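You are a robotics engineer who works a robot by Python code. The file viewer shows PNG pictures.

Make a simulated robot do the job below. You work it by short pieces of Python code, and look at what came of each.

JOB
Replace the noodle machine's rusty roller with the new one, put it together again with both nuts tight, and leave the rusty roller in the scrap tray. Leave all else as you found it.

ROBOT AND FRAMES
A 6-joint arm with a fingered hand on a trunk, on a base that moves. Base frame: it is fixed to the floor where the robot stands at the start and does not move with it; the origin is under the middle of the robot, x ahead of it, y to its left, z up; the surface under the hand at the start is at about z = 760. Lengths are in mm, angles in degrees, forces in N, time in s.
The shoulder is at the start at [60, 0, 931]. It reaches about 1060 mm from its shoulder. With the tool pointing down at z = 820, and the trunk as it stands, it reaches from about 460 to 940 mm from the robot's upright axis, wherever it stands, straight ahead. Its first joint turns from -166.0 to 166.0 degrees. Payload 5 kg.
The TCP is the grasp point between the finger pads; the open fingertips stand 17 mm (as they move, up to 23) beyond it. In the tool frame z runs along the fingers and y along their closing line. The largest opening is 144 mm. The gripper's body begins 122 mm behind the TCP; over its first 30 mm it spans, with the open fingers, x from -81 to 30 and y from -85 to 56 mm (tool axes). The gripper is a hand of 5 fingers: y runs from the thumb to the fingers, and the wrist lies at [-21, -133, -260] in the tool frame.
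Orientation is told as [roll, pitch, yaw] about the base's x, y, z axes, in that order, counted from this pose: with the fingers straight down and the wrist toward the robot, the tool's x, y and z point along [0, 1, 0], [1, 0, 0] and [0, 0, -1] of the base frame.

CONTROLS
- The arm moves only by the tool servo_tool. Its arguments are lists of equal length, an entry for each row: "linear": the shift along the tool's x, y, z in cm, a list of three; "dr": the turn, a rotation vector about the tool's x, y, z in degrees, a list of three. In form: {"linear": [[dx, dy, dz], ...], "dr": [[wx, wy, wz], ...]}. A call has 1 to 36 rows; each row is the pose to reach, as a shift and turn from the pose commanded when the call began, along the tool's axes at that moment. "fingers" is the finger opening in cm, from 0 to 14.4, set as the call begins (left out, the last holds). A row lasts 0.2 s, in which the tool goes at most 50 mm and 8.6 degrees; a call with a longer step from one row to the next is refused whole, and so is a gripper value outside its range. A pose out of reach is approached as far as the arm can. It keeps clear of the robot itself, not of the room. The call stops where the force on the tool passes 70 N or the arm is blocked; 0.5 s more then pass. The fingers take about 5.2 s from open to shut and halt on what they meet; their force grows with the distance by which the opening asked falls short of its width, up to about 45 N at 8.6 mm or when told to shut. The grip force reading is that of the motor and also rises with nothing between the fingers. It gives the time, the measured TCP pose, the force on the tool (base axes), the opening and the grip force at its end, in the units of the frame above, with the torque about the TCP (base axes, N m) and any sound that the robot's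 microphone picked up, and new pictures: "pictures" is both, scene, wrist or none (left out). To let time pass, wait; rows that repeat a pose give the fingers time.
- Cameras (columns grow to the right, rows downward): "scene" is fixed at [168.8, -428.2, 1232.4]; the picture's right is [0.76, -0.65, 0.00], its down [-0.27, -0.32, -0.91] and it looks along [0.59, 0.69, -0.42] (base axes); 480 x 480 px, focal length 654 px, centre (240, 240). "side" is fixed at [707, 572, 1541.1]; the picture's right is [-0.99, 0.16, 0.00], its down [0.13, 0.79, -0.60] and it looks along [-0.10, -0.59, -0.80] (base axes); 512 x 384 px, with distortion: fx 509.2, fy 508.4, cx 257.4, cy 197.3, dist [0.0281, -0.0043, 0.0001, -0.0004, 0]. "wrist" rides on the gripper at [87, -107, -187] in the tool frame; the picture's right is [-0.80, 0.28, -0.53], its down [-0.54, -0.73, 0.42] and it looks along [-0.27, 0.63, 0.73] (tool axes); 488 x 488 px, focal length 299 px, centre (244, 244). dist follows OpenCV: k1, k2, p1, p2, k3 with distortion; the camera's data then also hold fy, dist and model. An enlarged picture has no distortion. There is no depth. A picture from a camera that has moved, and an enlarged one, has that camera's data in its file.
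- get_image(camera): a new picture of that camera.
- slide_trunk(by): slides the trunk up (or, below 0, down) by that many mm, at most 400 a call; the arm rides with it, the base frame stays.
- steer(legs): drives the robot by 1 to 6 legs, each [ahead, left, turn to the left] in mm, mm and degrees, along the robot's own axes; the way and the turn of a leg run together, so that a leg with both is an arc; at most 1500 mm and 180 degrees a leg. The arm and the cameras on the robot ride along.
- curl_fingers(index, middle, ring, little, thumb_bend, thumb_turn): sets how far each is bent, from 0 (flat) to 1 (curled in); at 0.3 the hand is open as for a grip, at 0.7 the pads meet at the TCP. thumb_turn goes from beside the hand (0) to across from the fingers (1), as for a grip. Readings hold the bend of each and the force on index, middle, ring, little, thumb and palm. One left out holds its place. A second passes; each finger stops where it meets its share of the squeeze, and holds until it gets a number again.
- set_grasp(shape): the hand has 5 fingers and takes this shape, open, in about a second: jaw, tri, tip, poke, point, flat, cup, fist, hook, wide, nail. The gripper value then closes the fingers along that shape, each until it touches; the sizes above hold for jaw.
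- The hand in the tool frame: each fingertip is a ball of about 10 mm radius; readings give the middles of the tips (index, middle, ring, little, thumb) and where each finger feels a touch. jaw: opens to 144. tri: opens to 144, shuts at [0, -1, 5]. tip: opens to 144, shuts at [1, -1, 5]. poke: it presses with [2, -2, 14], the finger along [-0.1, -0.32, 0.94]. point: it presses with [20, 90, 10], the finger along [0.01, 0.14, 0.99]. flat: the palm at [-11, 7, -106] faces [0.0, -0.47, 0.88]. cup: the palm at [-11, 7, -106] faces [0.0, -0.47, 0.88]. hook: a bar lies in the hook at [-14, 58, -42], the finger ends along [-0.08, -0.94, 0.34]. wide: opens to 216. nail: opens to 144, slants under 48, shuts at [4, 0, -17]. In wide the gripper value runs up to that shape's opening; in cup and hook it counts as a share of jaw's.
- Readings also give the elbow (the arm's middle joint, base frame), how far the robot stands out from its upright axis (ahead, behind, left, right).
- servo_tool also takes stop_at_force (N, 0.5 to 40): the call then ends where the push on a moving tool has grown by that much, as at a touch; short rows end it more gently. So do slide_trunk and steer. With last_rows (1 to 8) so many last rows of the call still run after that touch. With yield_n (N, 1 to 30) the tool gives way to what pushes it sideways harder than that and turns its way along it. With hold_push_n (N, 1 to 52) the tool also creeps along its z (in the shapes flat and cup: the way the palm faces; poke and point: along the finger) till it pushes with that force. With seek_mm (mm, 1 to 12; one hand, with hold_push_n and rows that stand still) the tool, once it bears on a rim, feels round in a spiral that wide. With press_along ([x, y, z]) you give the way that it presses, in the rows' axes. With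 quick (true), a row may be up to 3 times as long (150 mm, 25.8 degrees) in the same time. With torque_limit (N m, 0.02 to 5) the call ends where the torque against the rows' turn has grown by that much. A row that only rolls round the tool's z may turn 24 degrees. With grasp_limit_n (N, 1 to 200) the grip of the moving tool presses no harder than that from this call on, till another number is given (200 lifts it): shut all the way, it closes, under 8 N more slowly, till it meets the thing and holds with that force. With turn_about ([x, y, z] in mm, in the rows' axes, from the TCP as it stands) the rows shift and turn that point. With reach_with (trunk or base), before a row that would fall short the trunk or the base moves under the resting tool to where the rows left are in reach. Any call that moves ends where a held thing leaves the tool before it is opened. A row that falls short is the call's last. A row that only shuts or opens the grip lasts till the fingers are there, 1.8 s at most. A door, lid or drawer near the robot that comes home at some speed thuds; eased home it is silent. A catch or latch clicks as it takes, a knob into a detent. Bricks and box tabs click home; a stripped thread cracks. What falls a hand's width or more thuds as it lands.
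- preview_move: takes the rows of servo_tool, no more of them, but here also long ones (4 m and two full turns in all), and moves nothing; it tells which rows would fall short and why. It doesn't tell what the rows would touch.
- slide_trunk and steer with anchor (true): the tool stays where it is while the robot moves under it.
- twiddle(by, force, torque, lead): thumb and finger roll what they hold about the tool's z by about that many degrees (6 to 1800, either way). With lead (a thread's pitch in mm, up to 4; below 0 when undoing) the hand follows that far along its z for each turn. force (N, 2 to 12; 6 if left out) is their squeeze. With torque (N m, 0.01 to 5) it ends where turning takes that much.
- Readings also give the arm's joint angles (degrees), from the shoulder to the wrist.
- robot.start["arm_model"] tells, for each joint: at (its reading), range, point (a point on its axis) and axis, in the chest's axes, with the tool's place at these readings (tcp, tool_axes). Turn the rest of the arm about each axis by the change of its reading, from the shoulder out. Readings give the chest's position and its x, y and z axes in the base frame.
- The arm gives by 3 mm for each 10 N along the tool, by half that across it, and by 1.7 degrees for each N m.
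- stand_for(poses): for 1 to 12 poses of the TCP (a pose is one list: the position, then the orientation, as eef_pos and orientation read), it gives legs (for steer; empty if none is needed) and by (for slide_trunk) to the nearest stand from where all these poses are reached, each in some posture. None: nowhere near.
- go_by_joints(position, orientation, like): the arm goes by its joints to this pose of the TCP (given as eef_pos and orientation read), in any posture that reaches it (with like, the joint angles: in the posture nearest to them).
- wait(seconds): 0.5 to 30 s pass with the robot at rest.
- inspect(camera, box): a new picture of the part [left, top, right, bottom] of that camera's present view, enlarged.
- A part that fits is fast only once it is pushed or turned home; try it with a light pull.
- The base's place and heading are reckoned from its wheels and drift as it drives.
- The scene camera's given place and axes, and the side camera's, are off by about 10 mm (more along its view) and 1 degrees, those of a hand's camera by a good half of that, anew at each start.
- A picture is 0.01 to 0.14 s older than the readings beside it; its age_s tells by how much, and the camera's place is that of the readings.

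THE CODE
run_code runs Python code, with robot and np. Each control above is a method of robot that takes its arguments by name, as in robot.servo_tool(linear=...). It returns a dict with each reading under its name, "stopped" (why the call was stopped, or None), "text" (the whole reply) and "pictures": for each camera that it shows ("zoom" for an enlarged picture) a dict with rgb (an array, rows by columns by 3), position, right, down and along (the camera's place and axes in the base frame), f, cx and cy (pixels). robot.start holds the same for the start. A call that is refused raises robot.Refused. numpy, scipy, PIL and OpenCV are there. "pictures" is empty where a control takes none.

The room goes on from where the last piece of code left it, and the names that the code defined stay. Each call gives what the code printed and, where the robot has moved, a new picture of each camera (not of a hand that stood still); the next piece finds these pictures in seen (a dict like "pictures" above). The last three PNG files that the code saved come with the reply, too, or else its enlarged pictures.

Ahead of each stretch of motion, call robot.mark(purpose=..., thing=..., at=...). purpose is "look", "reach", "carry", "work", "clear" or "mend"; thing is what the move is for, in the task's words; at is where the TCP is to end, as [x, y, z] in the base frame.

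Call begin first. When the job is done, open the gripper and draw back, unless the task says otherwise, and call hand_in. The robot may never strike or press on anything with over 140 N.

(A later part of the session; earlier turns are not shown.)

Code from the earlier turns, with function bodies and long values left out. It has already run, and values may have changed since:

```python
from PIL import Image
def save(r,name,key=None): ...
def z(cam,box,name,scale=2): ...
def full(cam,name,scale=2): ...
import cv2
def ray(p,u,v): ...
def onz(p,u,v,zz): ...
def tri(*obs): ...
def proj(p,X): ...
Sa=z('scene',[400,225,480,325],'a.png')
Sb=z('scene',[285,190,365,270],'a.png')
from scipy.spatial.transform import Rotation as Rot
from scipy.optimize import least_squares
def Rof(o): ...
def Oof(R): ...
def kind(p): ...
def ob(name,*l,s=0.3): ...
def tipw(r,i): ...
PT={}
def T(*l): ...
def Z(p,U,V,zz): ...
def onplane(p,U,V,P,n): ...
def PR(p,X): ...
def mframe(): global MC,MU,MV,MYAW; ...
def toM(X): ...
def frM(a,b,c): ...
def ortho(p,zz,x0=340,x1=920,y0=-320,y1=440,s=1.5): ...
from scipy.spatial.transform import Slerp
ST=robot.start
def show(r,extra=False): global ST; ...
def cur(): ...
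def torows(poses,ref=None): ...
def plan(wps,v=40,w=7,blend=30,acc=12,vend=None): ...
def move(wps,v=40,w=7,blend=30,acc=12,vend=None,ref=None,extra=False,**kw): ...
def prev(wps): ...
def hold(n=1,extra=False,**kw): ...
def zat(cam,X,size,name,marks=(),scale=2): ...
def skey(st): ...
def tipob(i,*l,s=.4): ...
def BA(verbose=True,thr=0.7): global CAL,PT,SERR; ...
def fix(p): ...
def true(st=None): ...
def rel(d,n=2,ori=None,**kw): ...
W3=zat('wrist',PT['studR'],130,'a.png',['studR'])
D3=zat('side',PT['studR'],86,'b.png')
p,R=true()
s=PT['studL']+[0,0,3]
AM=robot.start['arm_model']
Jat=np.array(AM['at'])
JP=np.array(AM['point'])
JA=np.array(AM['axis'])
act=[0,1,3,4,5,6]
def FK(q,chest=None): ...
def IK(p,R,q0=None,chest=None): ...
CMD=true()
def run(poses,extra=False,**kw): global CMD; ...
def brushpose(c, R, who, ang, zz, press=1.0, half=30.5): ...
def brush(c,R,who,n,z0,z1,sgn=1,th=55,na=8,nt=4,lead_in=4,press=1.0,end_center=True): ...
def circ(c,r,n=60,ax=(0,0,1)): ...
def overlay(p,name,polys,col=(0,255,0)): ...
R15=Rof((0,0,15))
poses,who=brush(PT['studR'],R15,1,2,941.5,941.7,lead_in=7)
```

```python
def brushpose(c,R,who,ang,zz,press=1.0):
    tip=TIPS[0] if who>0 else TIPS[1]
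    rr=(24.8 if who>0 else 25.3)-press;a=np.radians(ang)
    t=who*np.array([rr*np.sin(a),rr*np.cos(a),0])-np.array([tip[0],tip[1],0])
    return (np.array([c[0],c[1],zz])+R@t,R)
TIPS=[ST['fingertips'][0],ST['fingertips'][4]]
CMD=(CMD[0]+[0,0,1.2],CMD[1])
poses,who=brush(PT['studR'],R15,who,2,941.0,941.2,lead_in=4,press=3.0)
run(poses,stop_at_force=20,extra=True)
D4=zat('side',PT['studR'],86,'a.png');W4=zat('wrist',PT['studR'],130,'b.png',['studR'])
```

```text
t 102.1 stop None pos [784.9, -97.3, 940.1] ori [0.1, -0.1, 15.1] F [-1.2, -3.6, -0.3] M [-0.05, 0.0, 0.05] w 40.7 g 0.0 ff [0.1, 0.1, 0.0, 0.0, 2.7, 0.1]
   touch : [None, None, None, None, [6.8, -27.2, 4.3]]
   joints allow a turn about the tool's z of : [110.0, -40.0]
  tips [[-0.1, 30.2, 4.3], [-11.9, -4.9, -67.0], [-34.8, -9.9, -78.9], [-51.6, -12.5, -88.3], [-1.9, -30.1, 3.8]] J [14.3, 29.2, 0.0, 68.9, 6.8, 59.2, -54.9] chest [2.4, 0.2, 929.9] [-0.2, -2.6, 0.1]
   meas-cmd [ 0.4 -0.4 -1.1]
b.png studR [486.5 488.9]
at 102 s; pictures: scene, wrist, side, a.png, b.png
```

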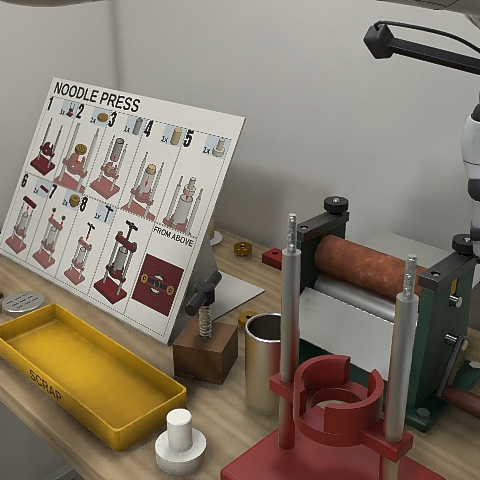

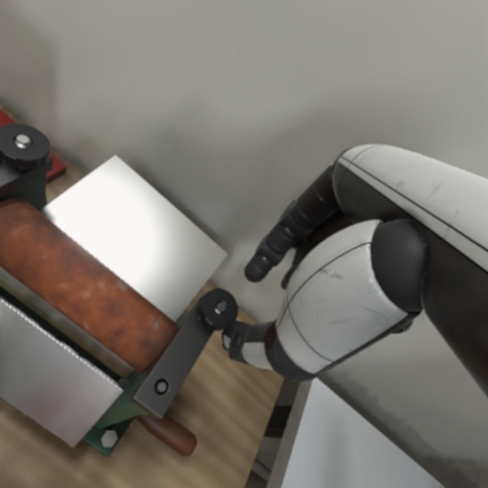

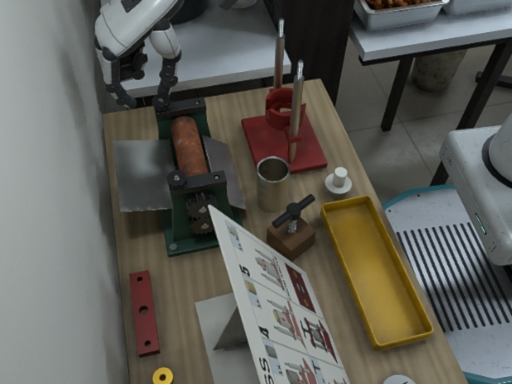

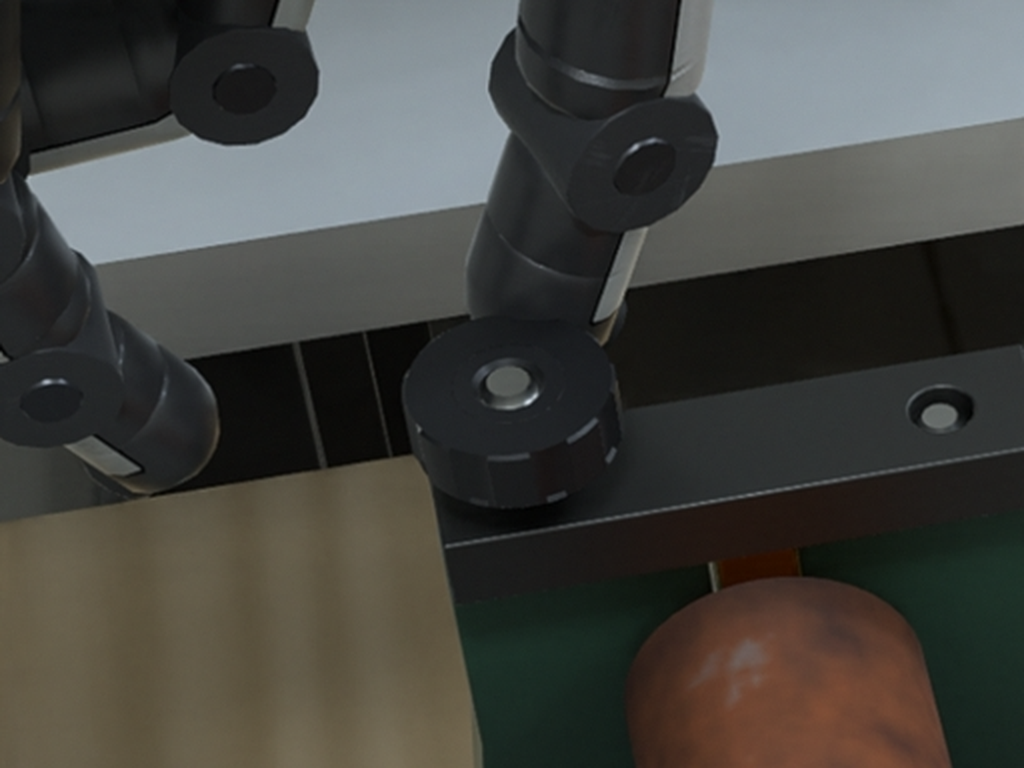

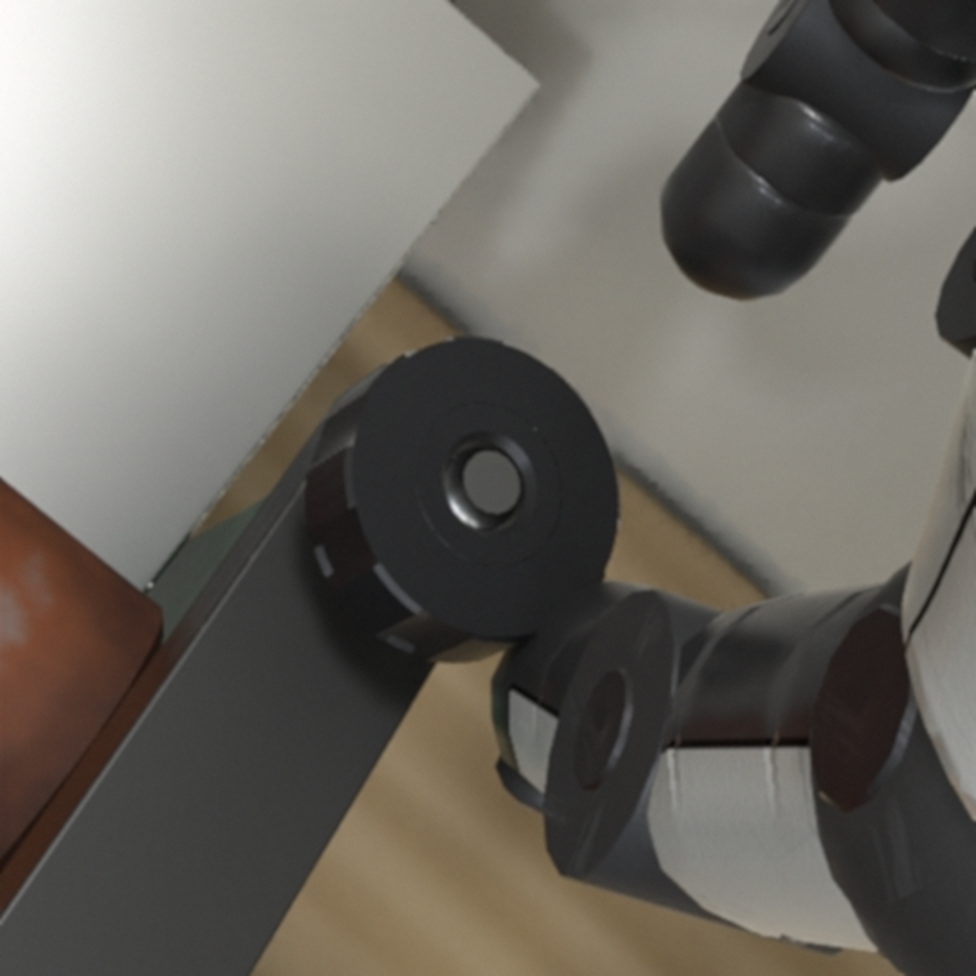

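```python
from scipy.ndimage import map_coordinates,gaussian_filter
def nut_top(p,c,zlo=935,zhi=960,span=35,r=14.8,az_off=0):
    """height of the nut's top from its far rim against a brighter background"""
    q=fix(p);g=gaussian_filter(p['rgb'].astype(float).mean(2),.7)
    d=np.array(c)-q['position'];az=np.arctan2(d[1],d[0])+np.radians(az_off);an=az+np.radians(np.linspace(-span,span,31))
    zs=np.arange(zlo,zhi,.05);sc=[]
    for zz in zs:
        uv=proj(q,np.stack([c[0]+r*np.cos(an),c[1]+r*np.sin(an),np.full(31,zz)],1))-.5
        sc.append(np.median(map_coordinates(g,[uv[1]-1,uv[0]],order=1)-map_coordinates(g,[uv[1]+1,uv[0]],order=1)))
    i=int(np.argmax(sc));return round(float(zs[i]),2),round(float(sc[i]),1)
S4=z('scene',[400,225,480,325],'a.png')
print(nut_top(Sa,PT['studR']),nut_top(S4,PT['studR']),nut_top(Sb,PT['studL'],az_off=25,span=20))
```

```text
(937.1, 81.2) (938.65, 57.4) (937.1, 68.7)
at 102 s; pictures: a.png
```

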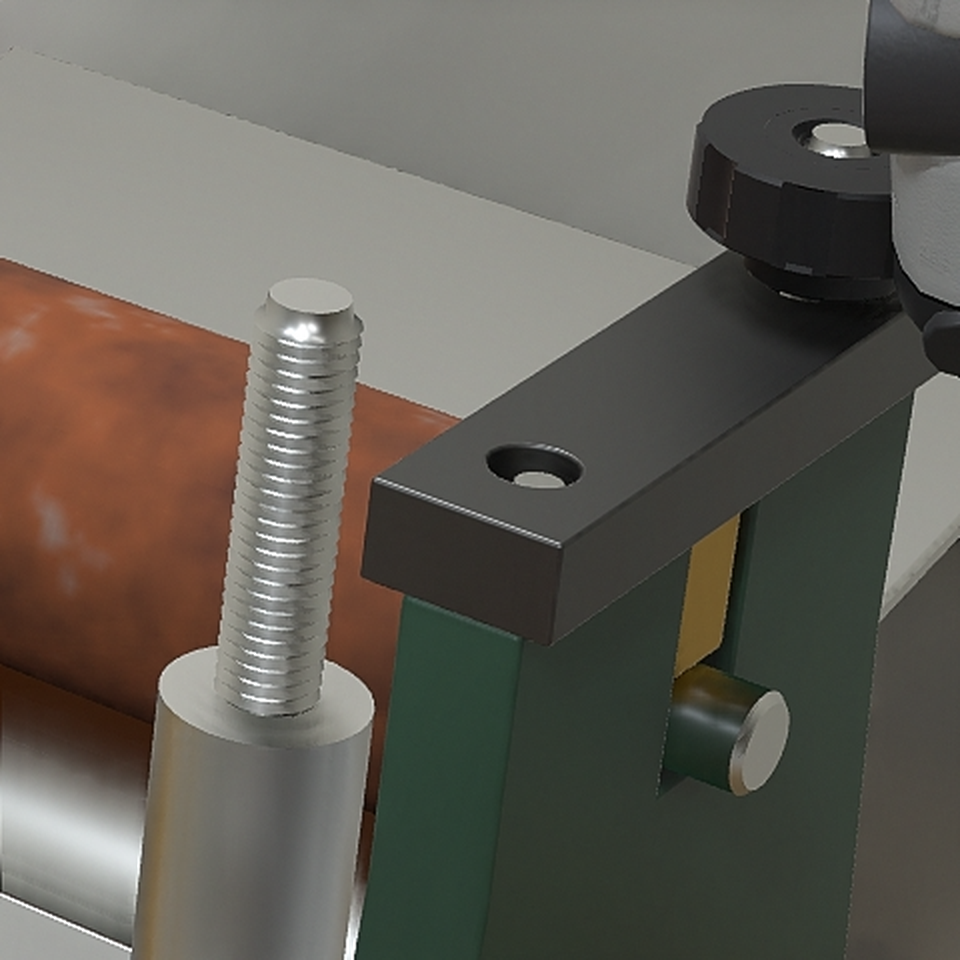

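```python
poses,who=brush(PT['studR'],R15,who,2,941.3,941.6,lead_in=4,press=5.0,na=10)
run(poses,extra=True)
S4=z('scene',[400,225,480,325],'a.png');print(nut_top(S4,PT['studR']))
```

```text
t 108.2 stop None pos [785.0, -95.4, 939.9] ori [0.1, -0.1, 15.2] F [-2.5, -4.0, 0.4] M [-0.03, 0.05, 0.1] w 38.9 g 0.1 ff [0.0, 0.0, 0.0, 0.0, 4.2, 0.1]
   touch : [None, None, None, None, [5.9, -27.0, 4.4]]
   joints allow a turn about the tool's z of : [110.0, -40.0]
  tips [[-0.2, 29.8, 6.0], [-11.9, -4.9, -67.0], [-34.8, -9.9, -78.9], [-51.6, -12.5, -88.3], [-1.9, -31.3, 3.6]] J [14.2, 29.3, 0.0, 68.7, 6.6, 59.4, -54.7] chest [2.3, 0.2, 929.9] [-0.2, -2.6, 0.1]
   meas-cmd [-0.2 -0.4 -1.7]
(939.25, 56.6)
at 108 s; pictures: scene, wrist, side, a.png
```

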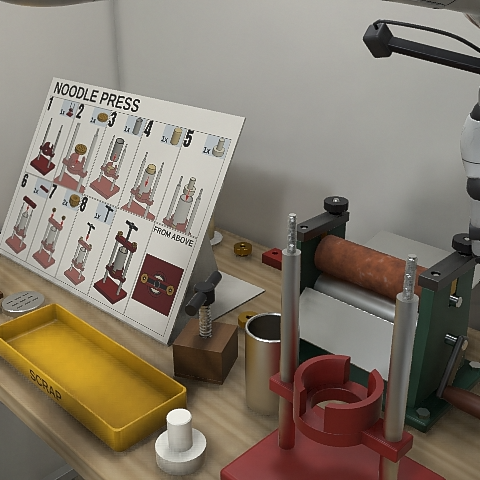

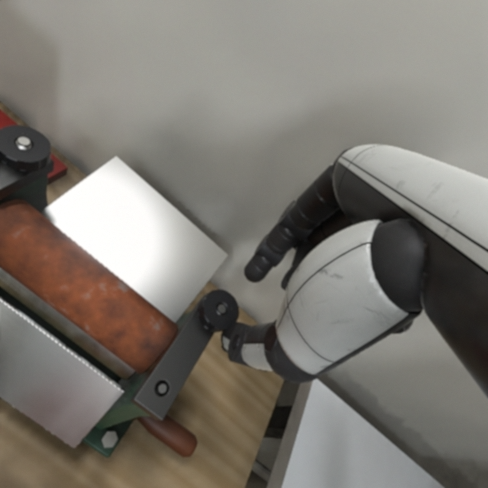

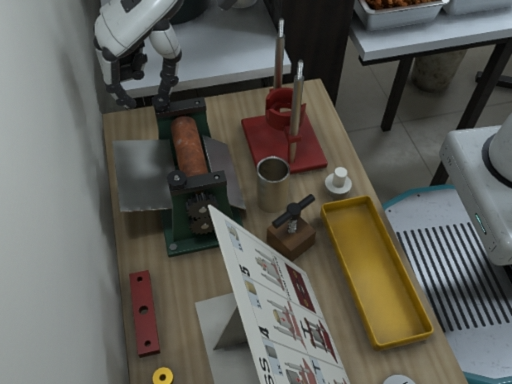

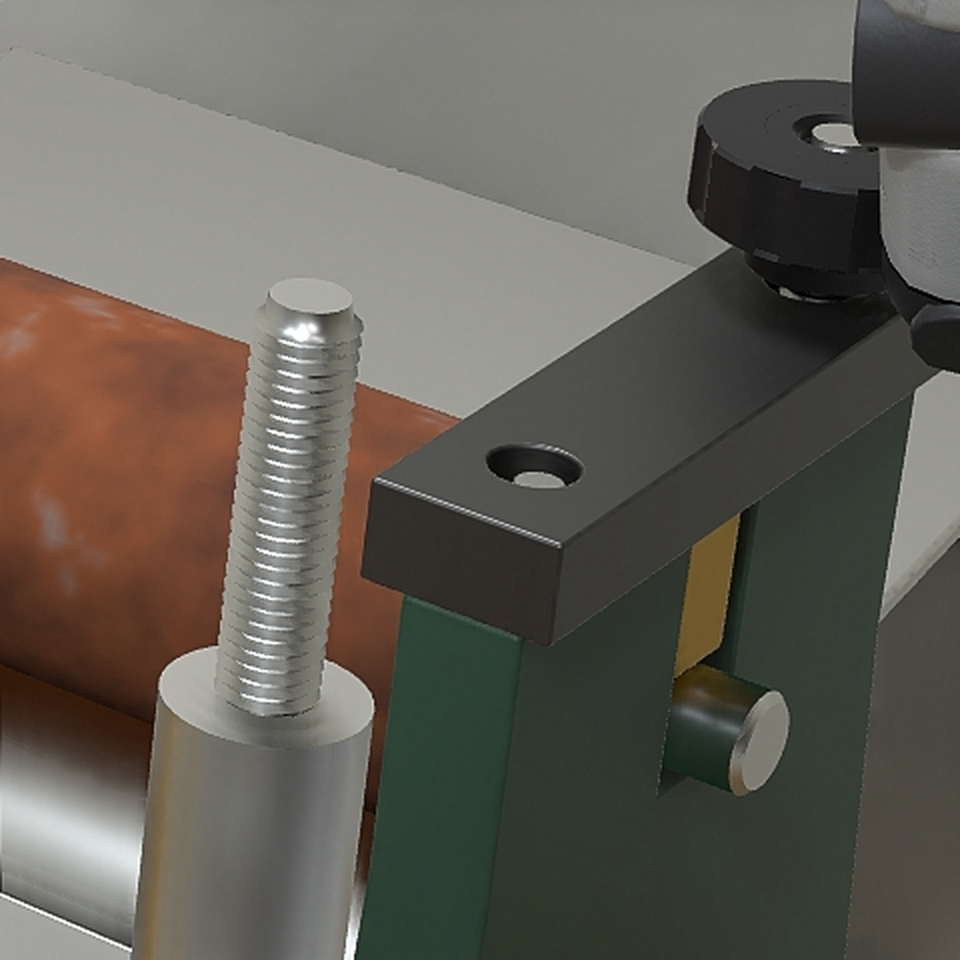

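```python
poses,who=brush(PT['studR'],R15,who,1,942.3,942.6,lead_in=4,press=6.0,na=10,th=65)
run(poses,extra=True)
S4=z('scene',[400,225,480,325],'a.png');print(nut_top(S4,PT['studR']));W4=zat('wrist',PT['studR'],130,'b.png',['studR'])
poses,who=brush(PT['studR'],R15,who,1,941.5,942.3,lead_in=5,press=5.0,na=13,th=80)
run(poses,extra=True)
S4=z('scene',[400,225,480,325],'c.png');print(nut_top(S4,PT['studR']))
```

```text
t 111.5 stop None pos [735.1, -70.2, 942.5] ori [0.4, -0.2, 15.3] F [2.2, 5.9, -0.2] M [0.02, 0.01, 0.09] w 38.8 g 0.1 ff [4.8, 0.0, 0.0, 0.0, 0.1, 0.0]
   touch : [[-7.2, 25.1, 4.9], None, None, None, None]
   joints allow a turn about the tool's z of : [120.0, -70.0]
  tips [[0.9, 26.0, 5.0], [-11.9, -4.9, -67.0], [-34.8, -9.9, -78.9], [-51.6, -12.5, -88.3], [0.2, -32.3, 4.3]] J [13.1, 19.6, 0.0, 82.5, 9.2, 54.4, -54.3] chest [2.4, 0.9, 929.9] [-0.3, -2.5, 0.1]
   meas-cmd [-0.2  3.6 -0.1]
(939.65, 60.0)
b.png studR [484.3 488.9]
t 115.4 stop None pos [794.7, -98.1, 942.7] ori [0.0, -0.2, 15.2] F [-2.0, -3.1, -0.8] M [0.03, 0.01, 0.09] w 38.0 g 0.0 ff [0.0, 0.0, 0.0, 0.0, 3.8, 0.0]
   touch : [None, None, None, None, [7.9, -28.8, 1.6]]
   joints allow a turn about the tool's z of : [100.0, -40.0]
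  tips [[0.6, 30.2, 6.4], [-11.9, -4.9, -67.0], [-34.8, -9.9, -78.9], [-51.6, -12.5, -88.3], [-0.8, -31.0, 4.2]] J [14.1, 31.0, 0.0, 65.8, 5.8, 60.7, -54.5] chest [2.4, 0.2, 929.9] [-0.2, -2.6, 0.1]
   meas-cmd [ 0.8 -1.9  0.4]
(939.95, 58.7)
at 115 s; pictures: scene, wrist, side, a.png, b.png, c.png
```

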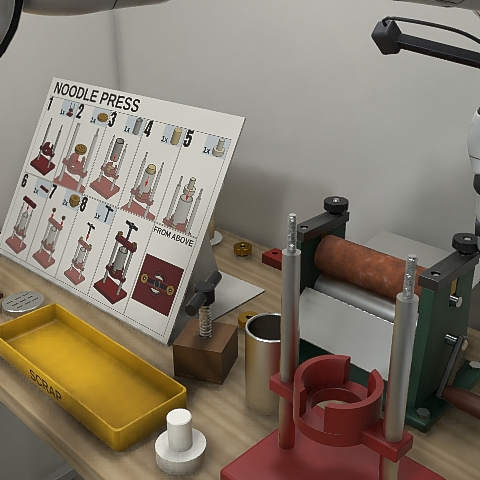

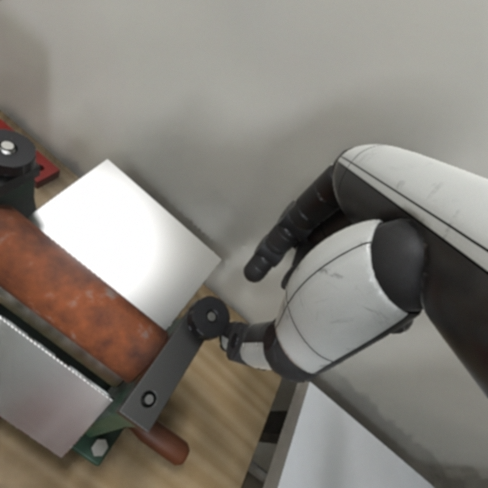

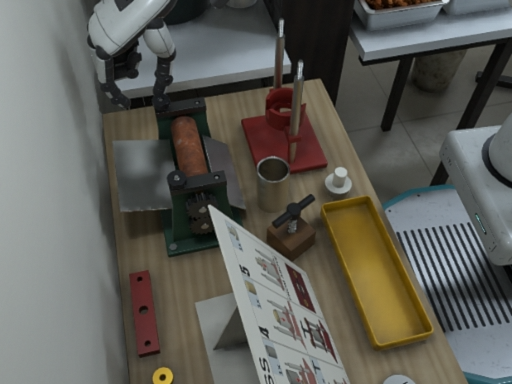

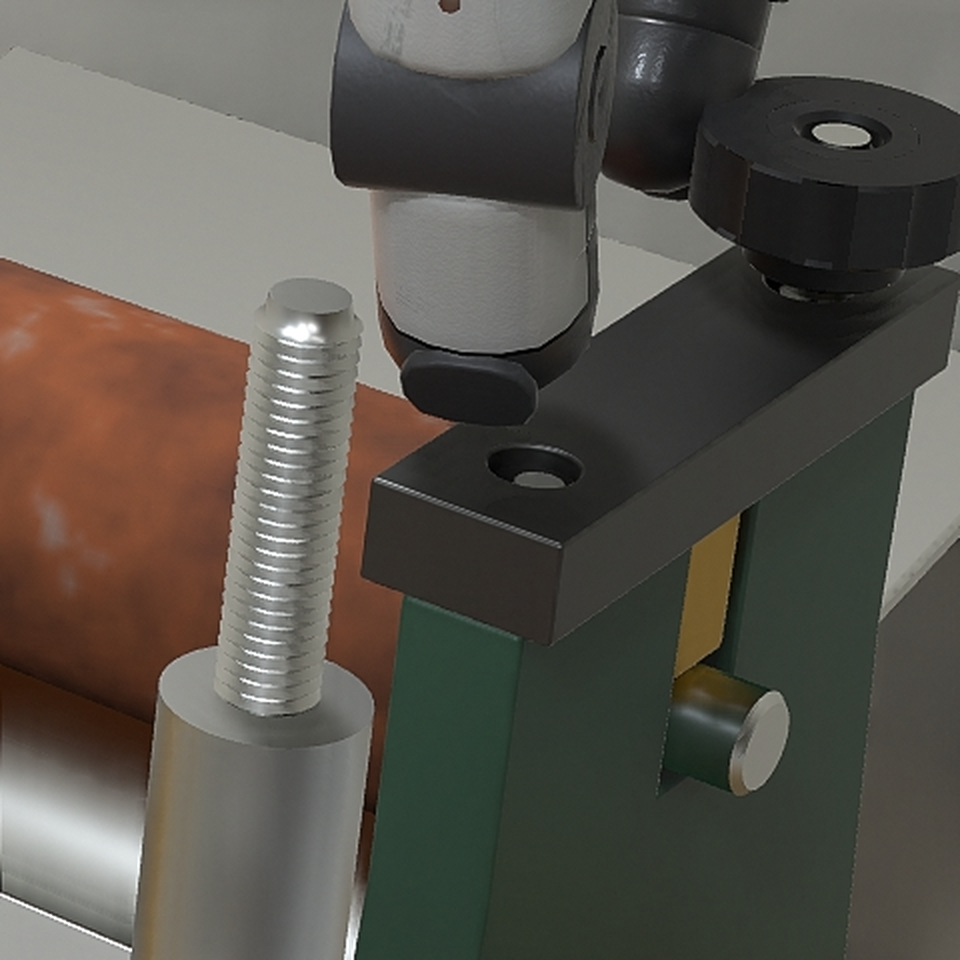

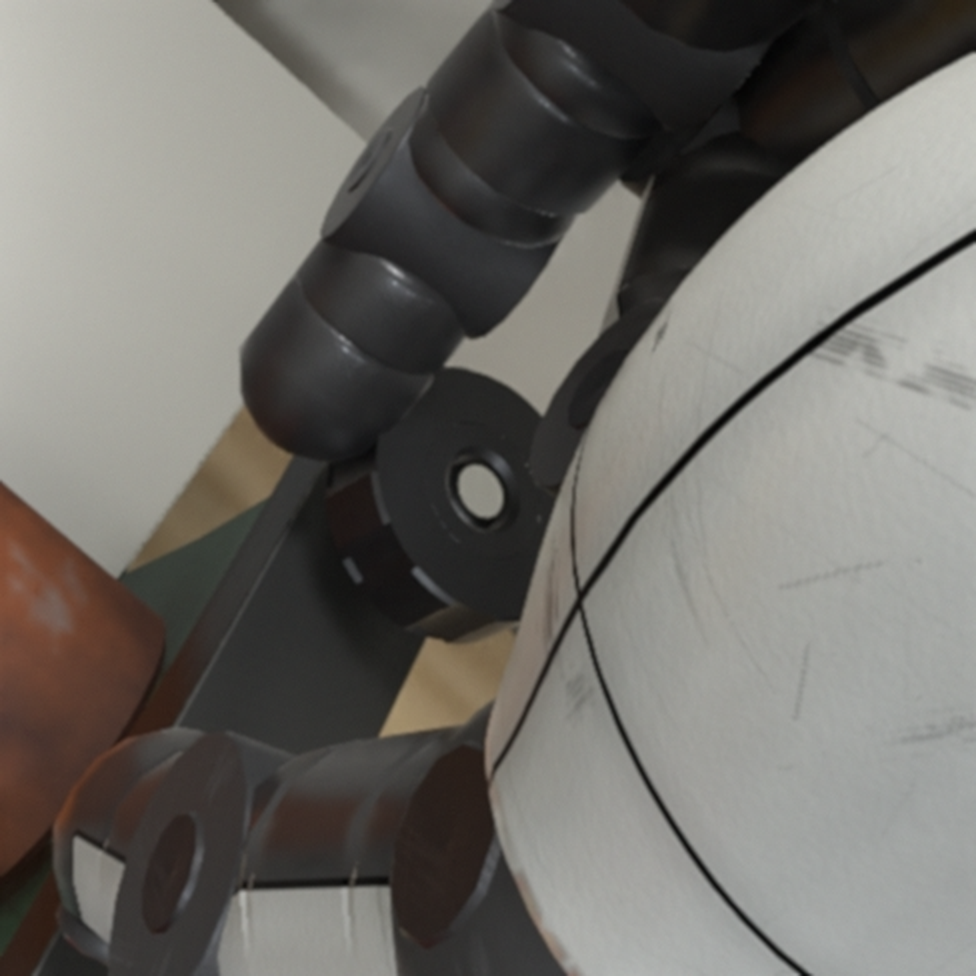

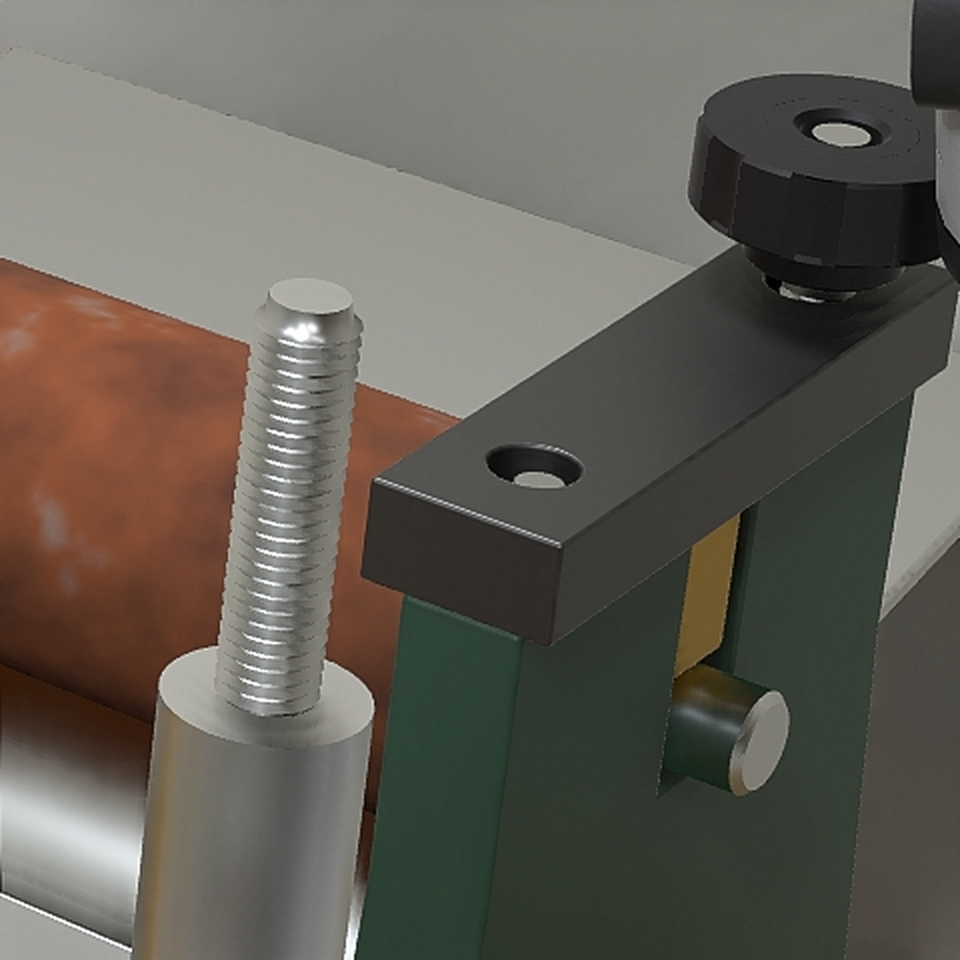

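```python
TIPS=[[0,29.5,5.5],[0,-31.3,4]]
top=939.95
for k in range(2):
    poses,who=brush(PT['studR'],R15,who,4,top+1.5,top+2.5,lead_in=3,press=5.0,na=6,nt=3,th=60)
    run(poses)
    S4=z('scene',[400,215,480,295],'c.png');top,q=nut_top(S4,PT['studR']);print(top,q)
```

```text
t 123.1 stop None pos [785.3, -96.1, 940.7] ori [0.1, -0.2, 15.1] F [-1.4, -1.6, -1.2] M [0.0, -0.02, 0.04] w 36.8 g 0.1 ff [0.0, 0.0, 0.0, 0.0, 2.0, 0.0]
   touch : [None, None, None, None, [5.4, -26.1, 4.0]]
   joints allow a turn about the tool's z of : [110.0, -40.0]
   meas-cmd [-1.3 -0.2 -1.8]
941.15 56.8
t 130.8 stop None pos [786.8, -97.1, 943.5] ori [0.1, -0.2, 15.2] F [-0.6, -4.2, 0.3] M [-0.02, 0.0, 0.14] w 40.8 g 0.1 ff [0.1, 0.0, 0.1, 0.1, 3.4, 0.0]
   touch : [None, None, None, None, [6.4, -28.8, 4.9]]
   joints allow a turn about the tool's z of : [100.0, -40.0]
   meas-cmd [ 0.2 -1.2 -0.1]
942.5 42.8
at 132 s; pictures: scene, wrist, side, c.png
```

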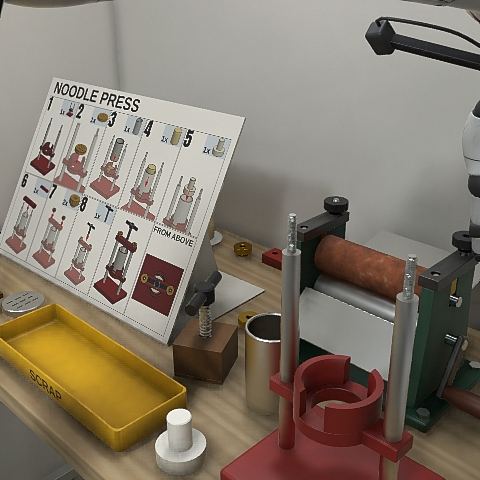

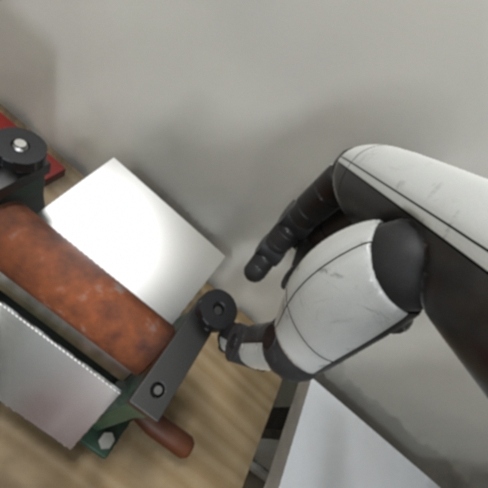

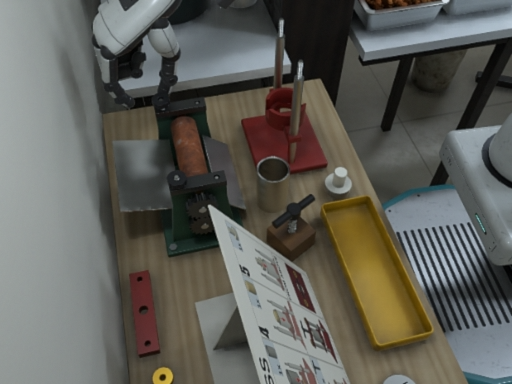

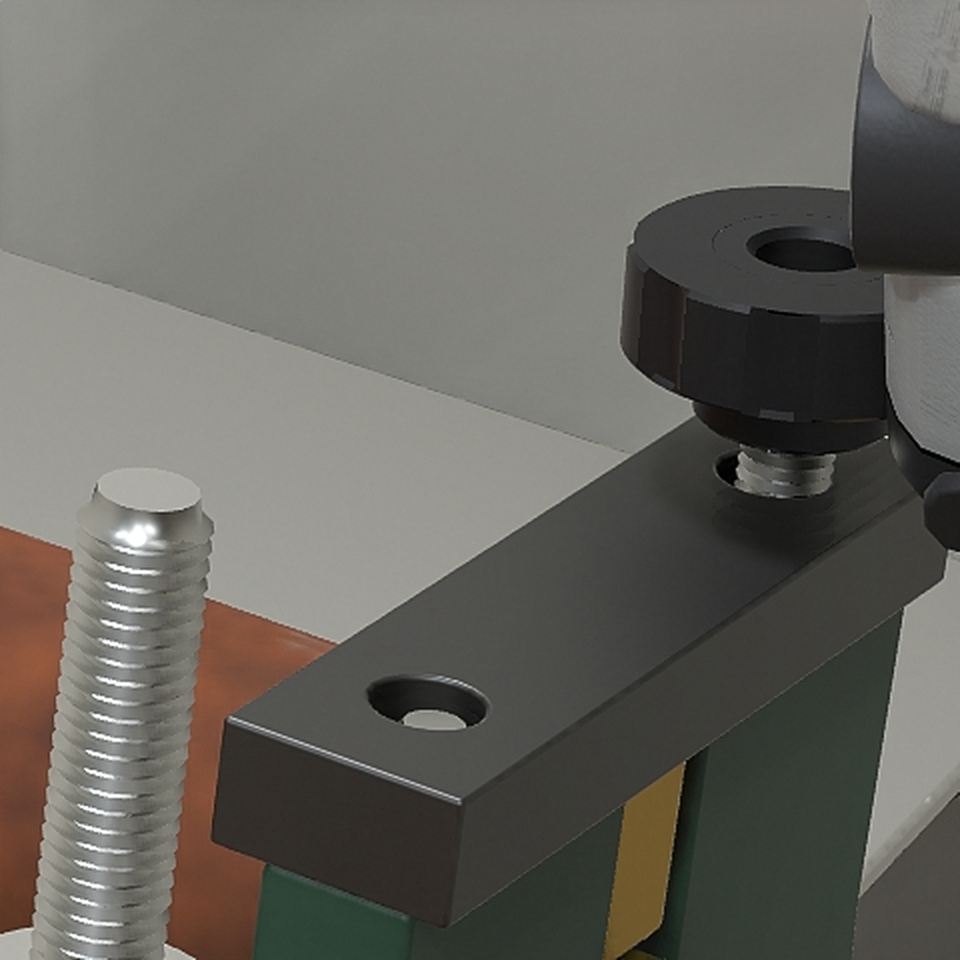

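```python
while top<948.6:
    poses,who=brush(PT['studR'],R15,who,4,top+1.2,top+2.3,lead_in=3,press=5.5,na=6,nt=3,th=60)
    r=run(poses)
    S4=z('scene',[400,215,480,295],'c.png');t2,q=nut_top(S4,PT['studR']);print(t2,q)
    d=t2-top;top=t2
    if r['stopped'] or not .6<d<2.2 or q<25: break
```

```text
t 139.2 stop None pos [786.3, -95.7, 942.7] ori [0.1, -0.1, 15.1] F [-2.6, -3.3, -0.7] M [0.02, -0.01, 0.09] w 39.7 g 0.0 ff [0.1, 0.1, 0.1, 0.0, 3.5, 0.0]
   touch : [None, None, None, None, [5.3, -25.8, 4.3]]
   joints allow a turn about the tool's z of : [100.0, -40.0]
   meas-cmd [-0.4 -0.3 -2.1]
942.1 56.7
at 139 s; pictures: scene, wrist, side, c.png
```

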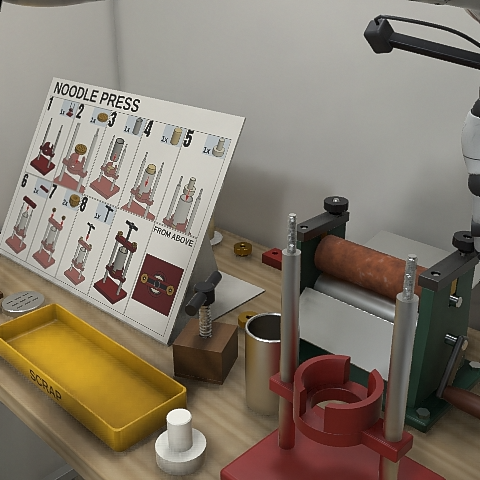

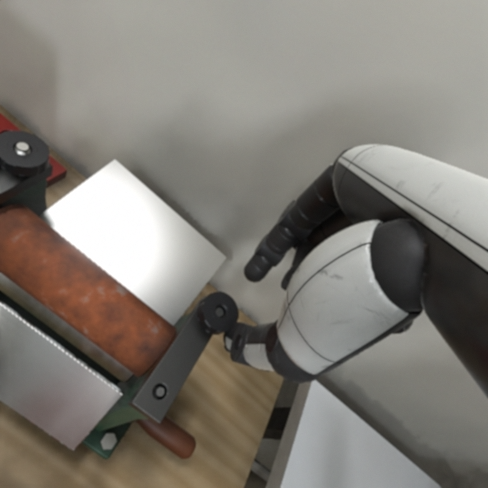

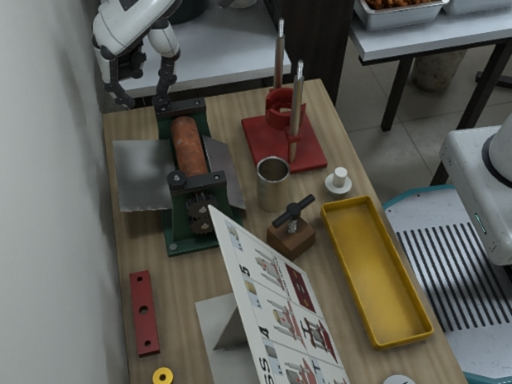

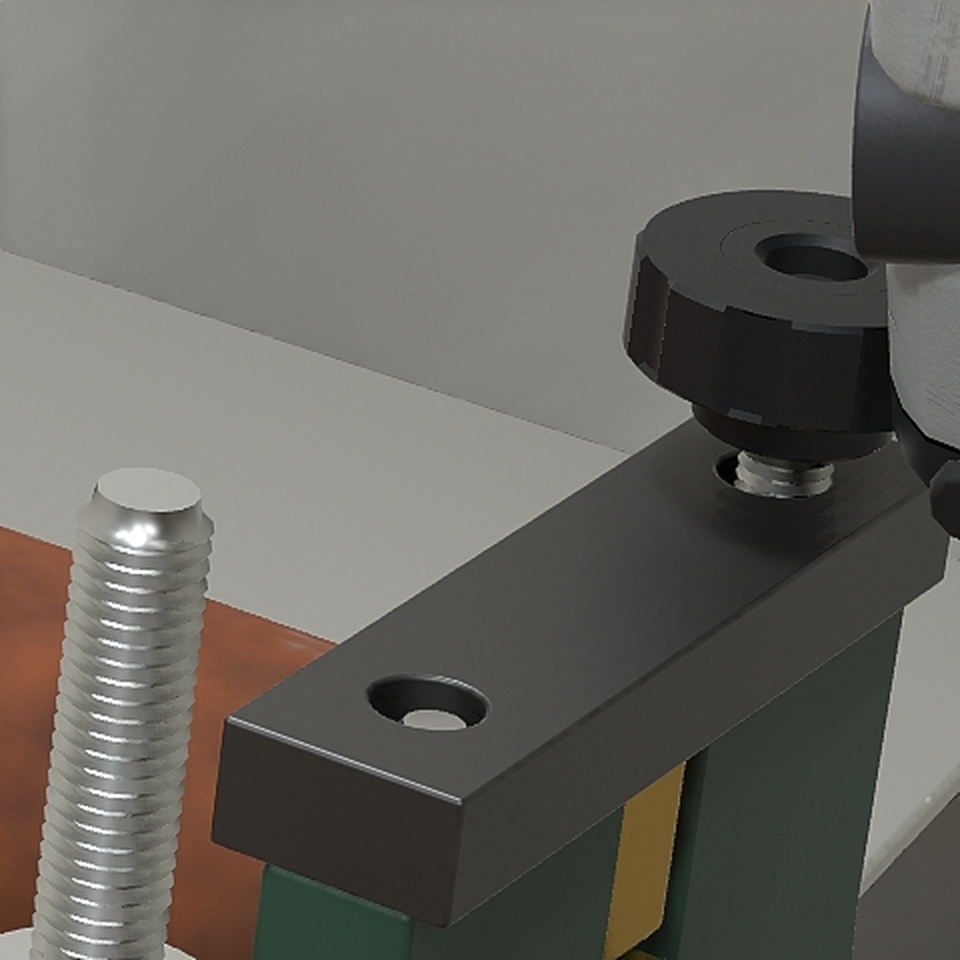

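```python
W5=z('wrist',[230,330,388,488],'a.png');W5['st']={k:ST[k] for k in ('eef_pos','orientation','fingertips')}
W6=z('wrist',[60,330,218,488],'b.png');W6['st']=W5['st']
S5=z('scene',[330,0,480,150],'c.png')
p,R=cur();print('cam',PR(S5,fix(W5)['position']),np.linalg.norm(fix(W5)['position']-fix(S5)['position']),S5['f'])
print('postR',T((Sa,312,295),(seen['side'],562,42)))
```

```text
cam [341.27 378.47] 600.9119396677751 2091.1
postR (array([ 545.9, -161.7, 1018.2]), [1.0, 1.0])
at 139 s; pictures: a.png, b.png, c.png
```

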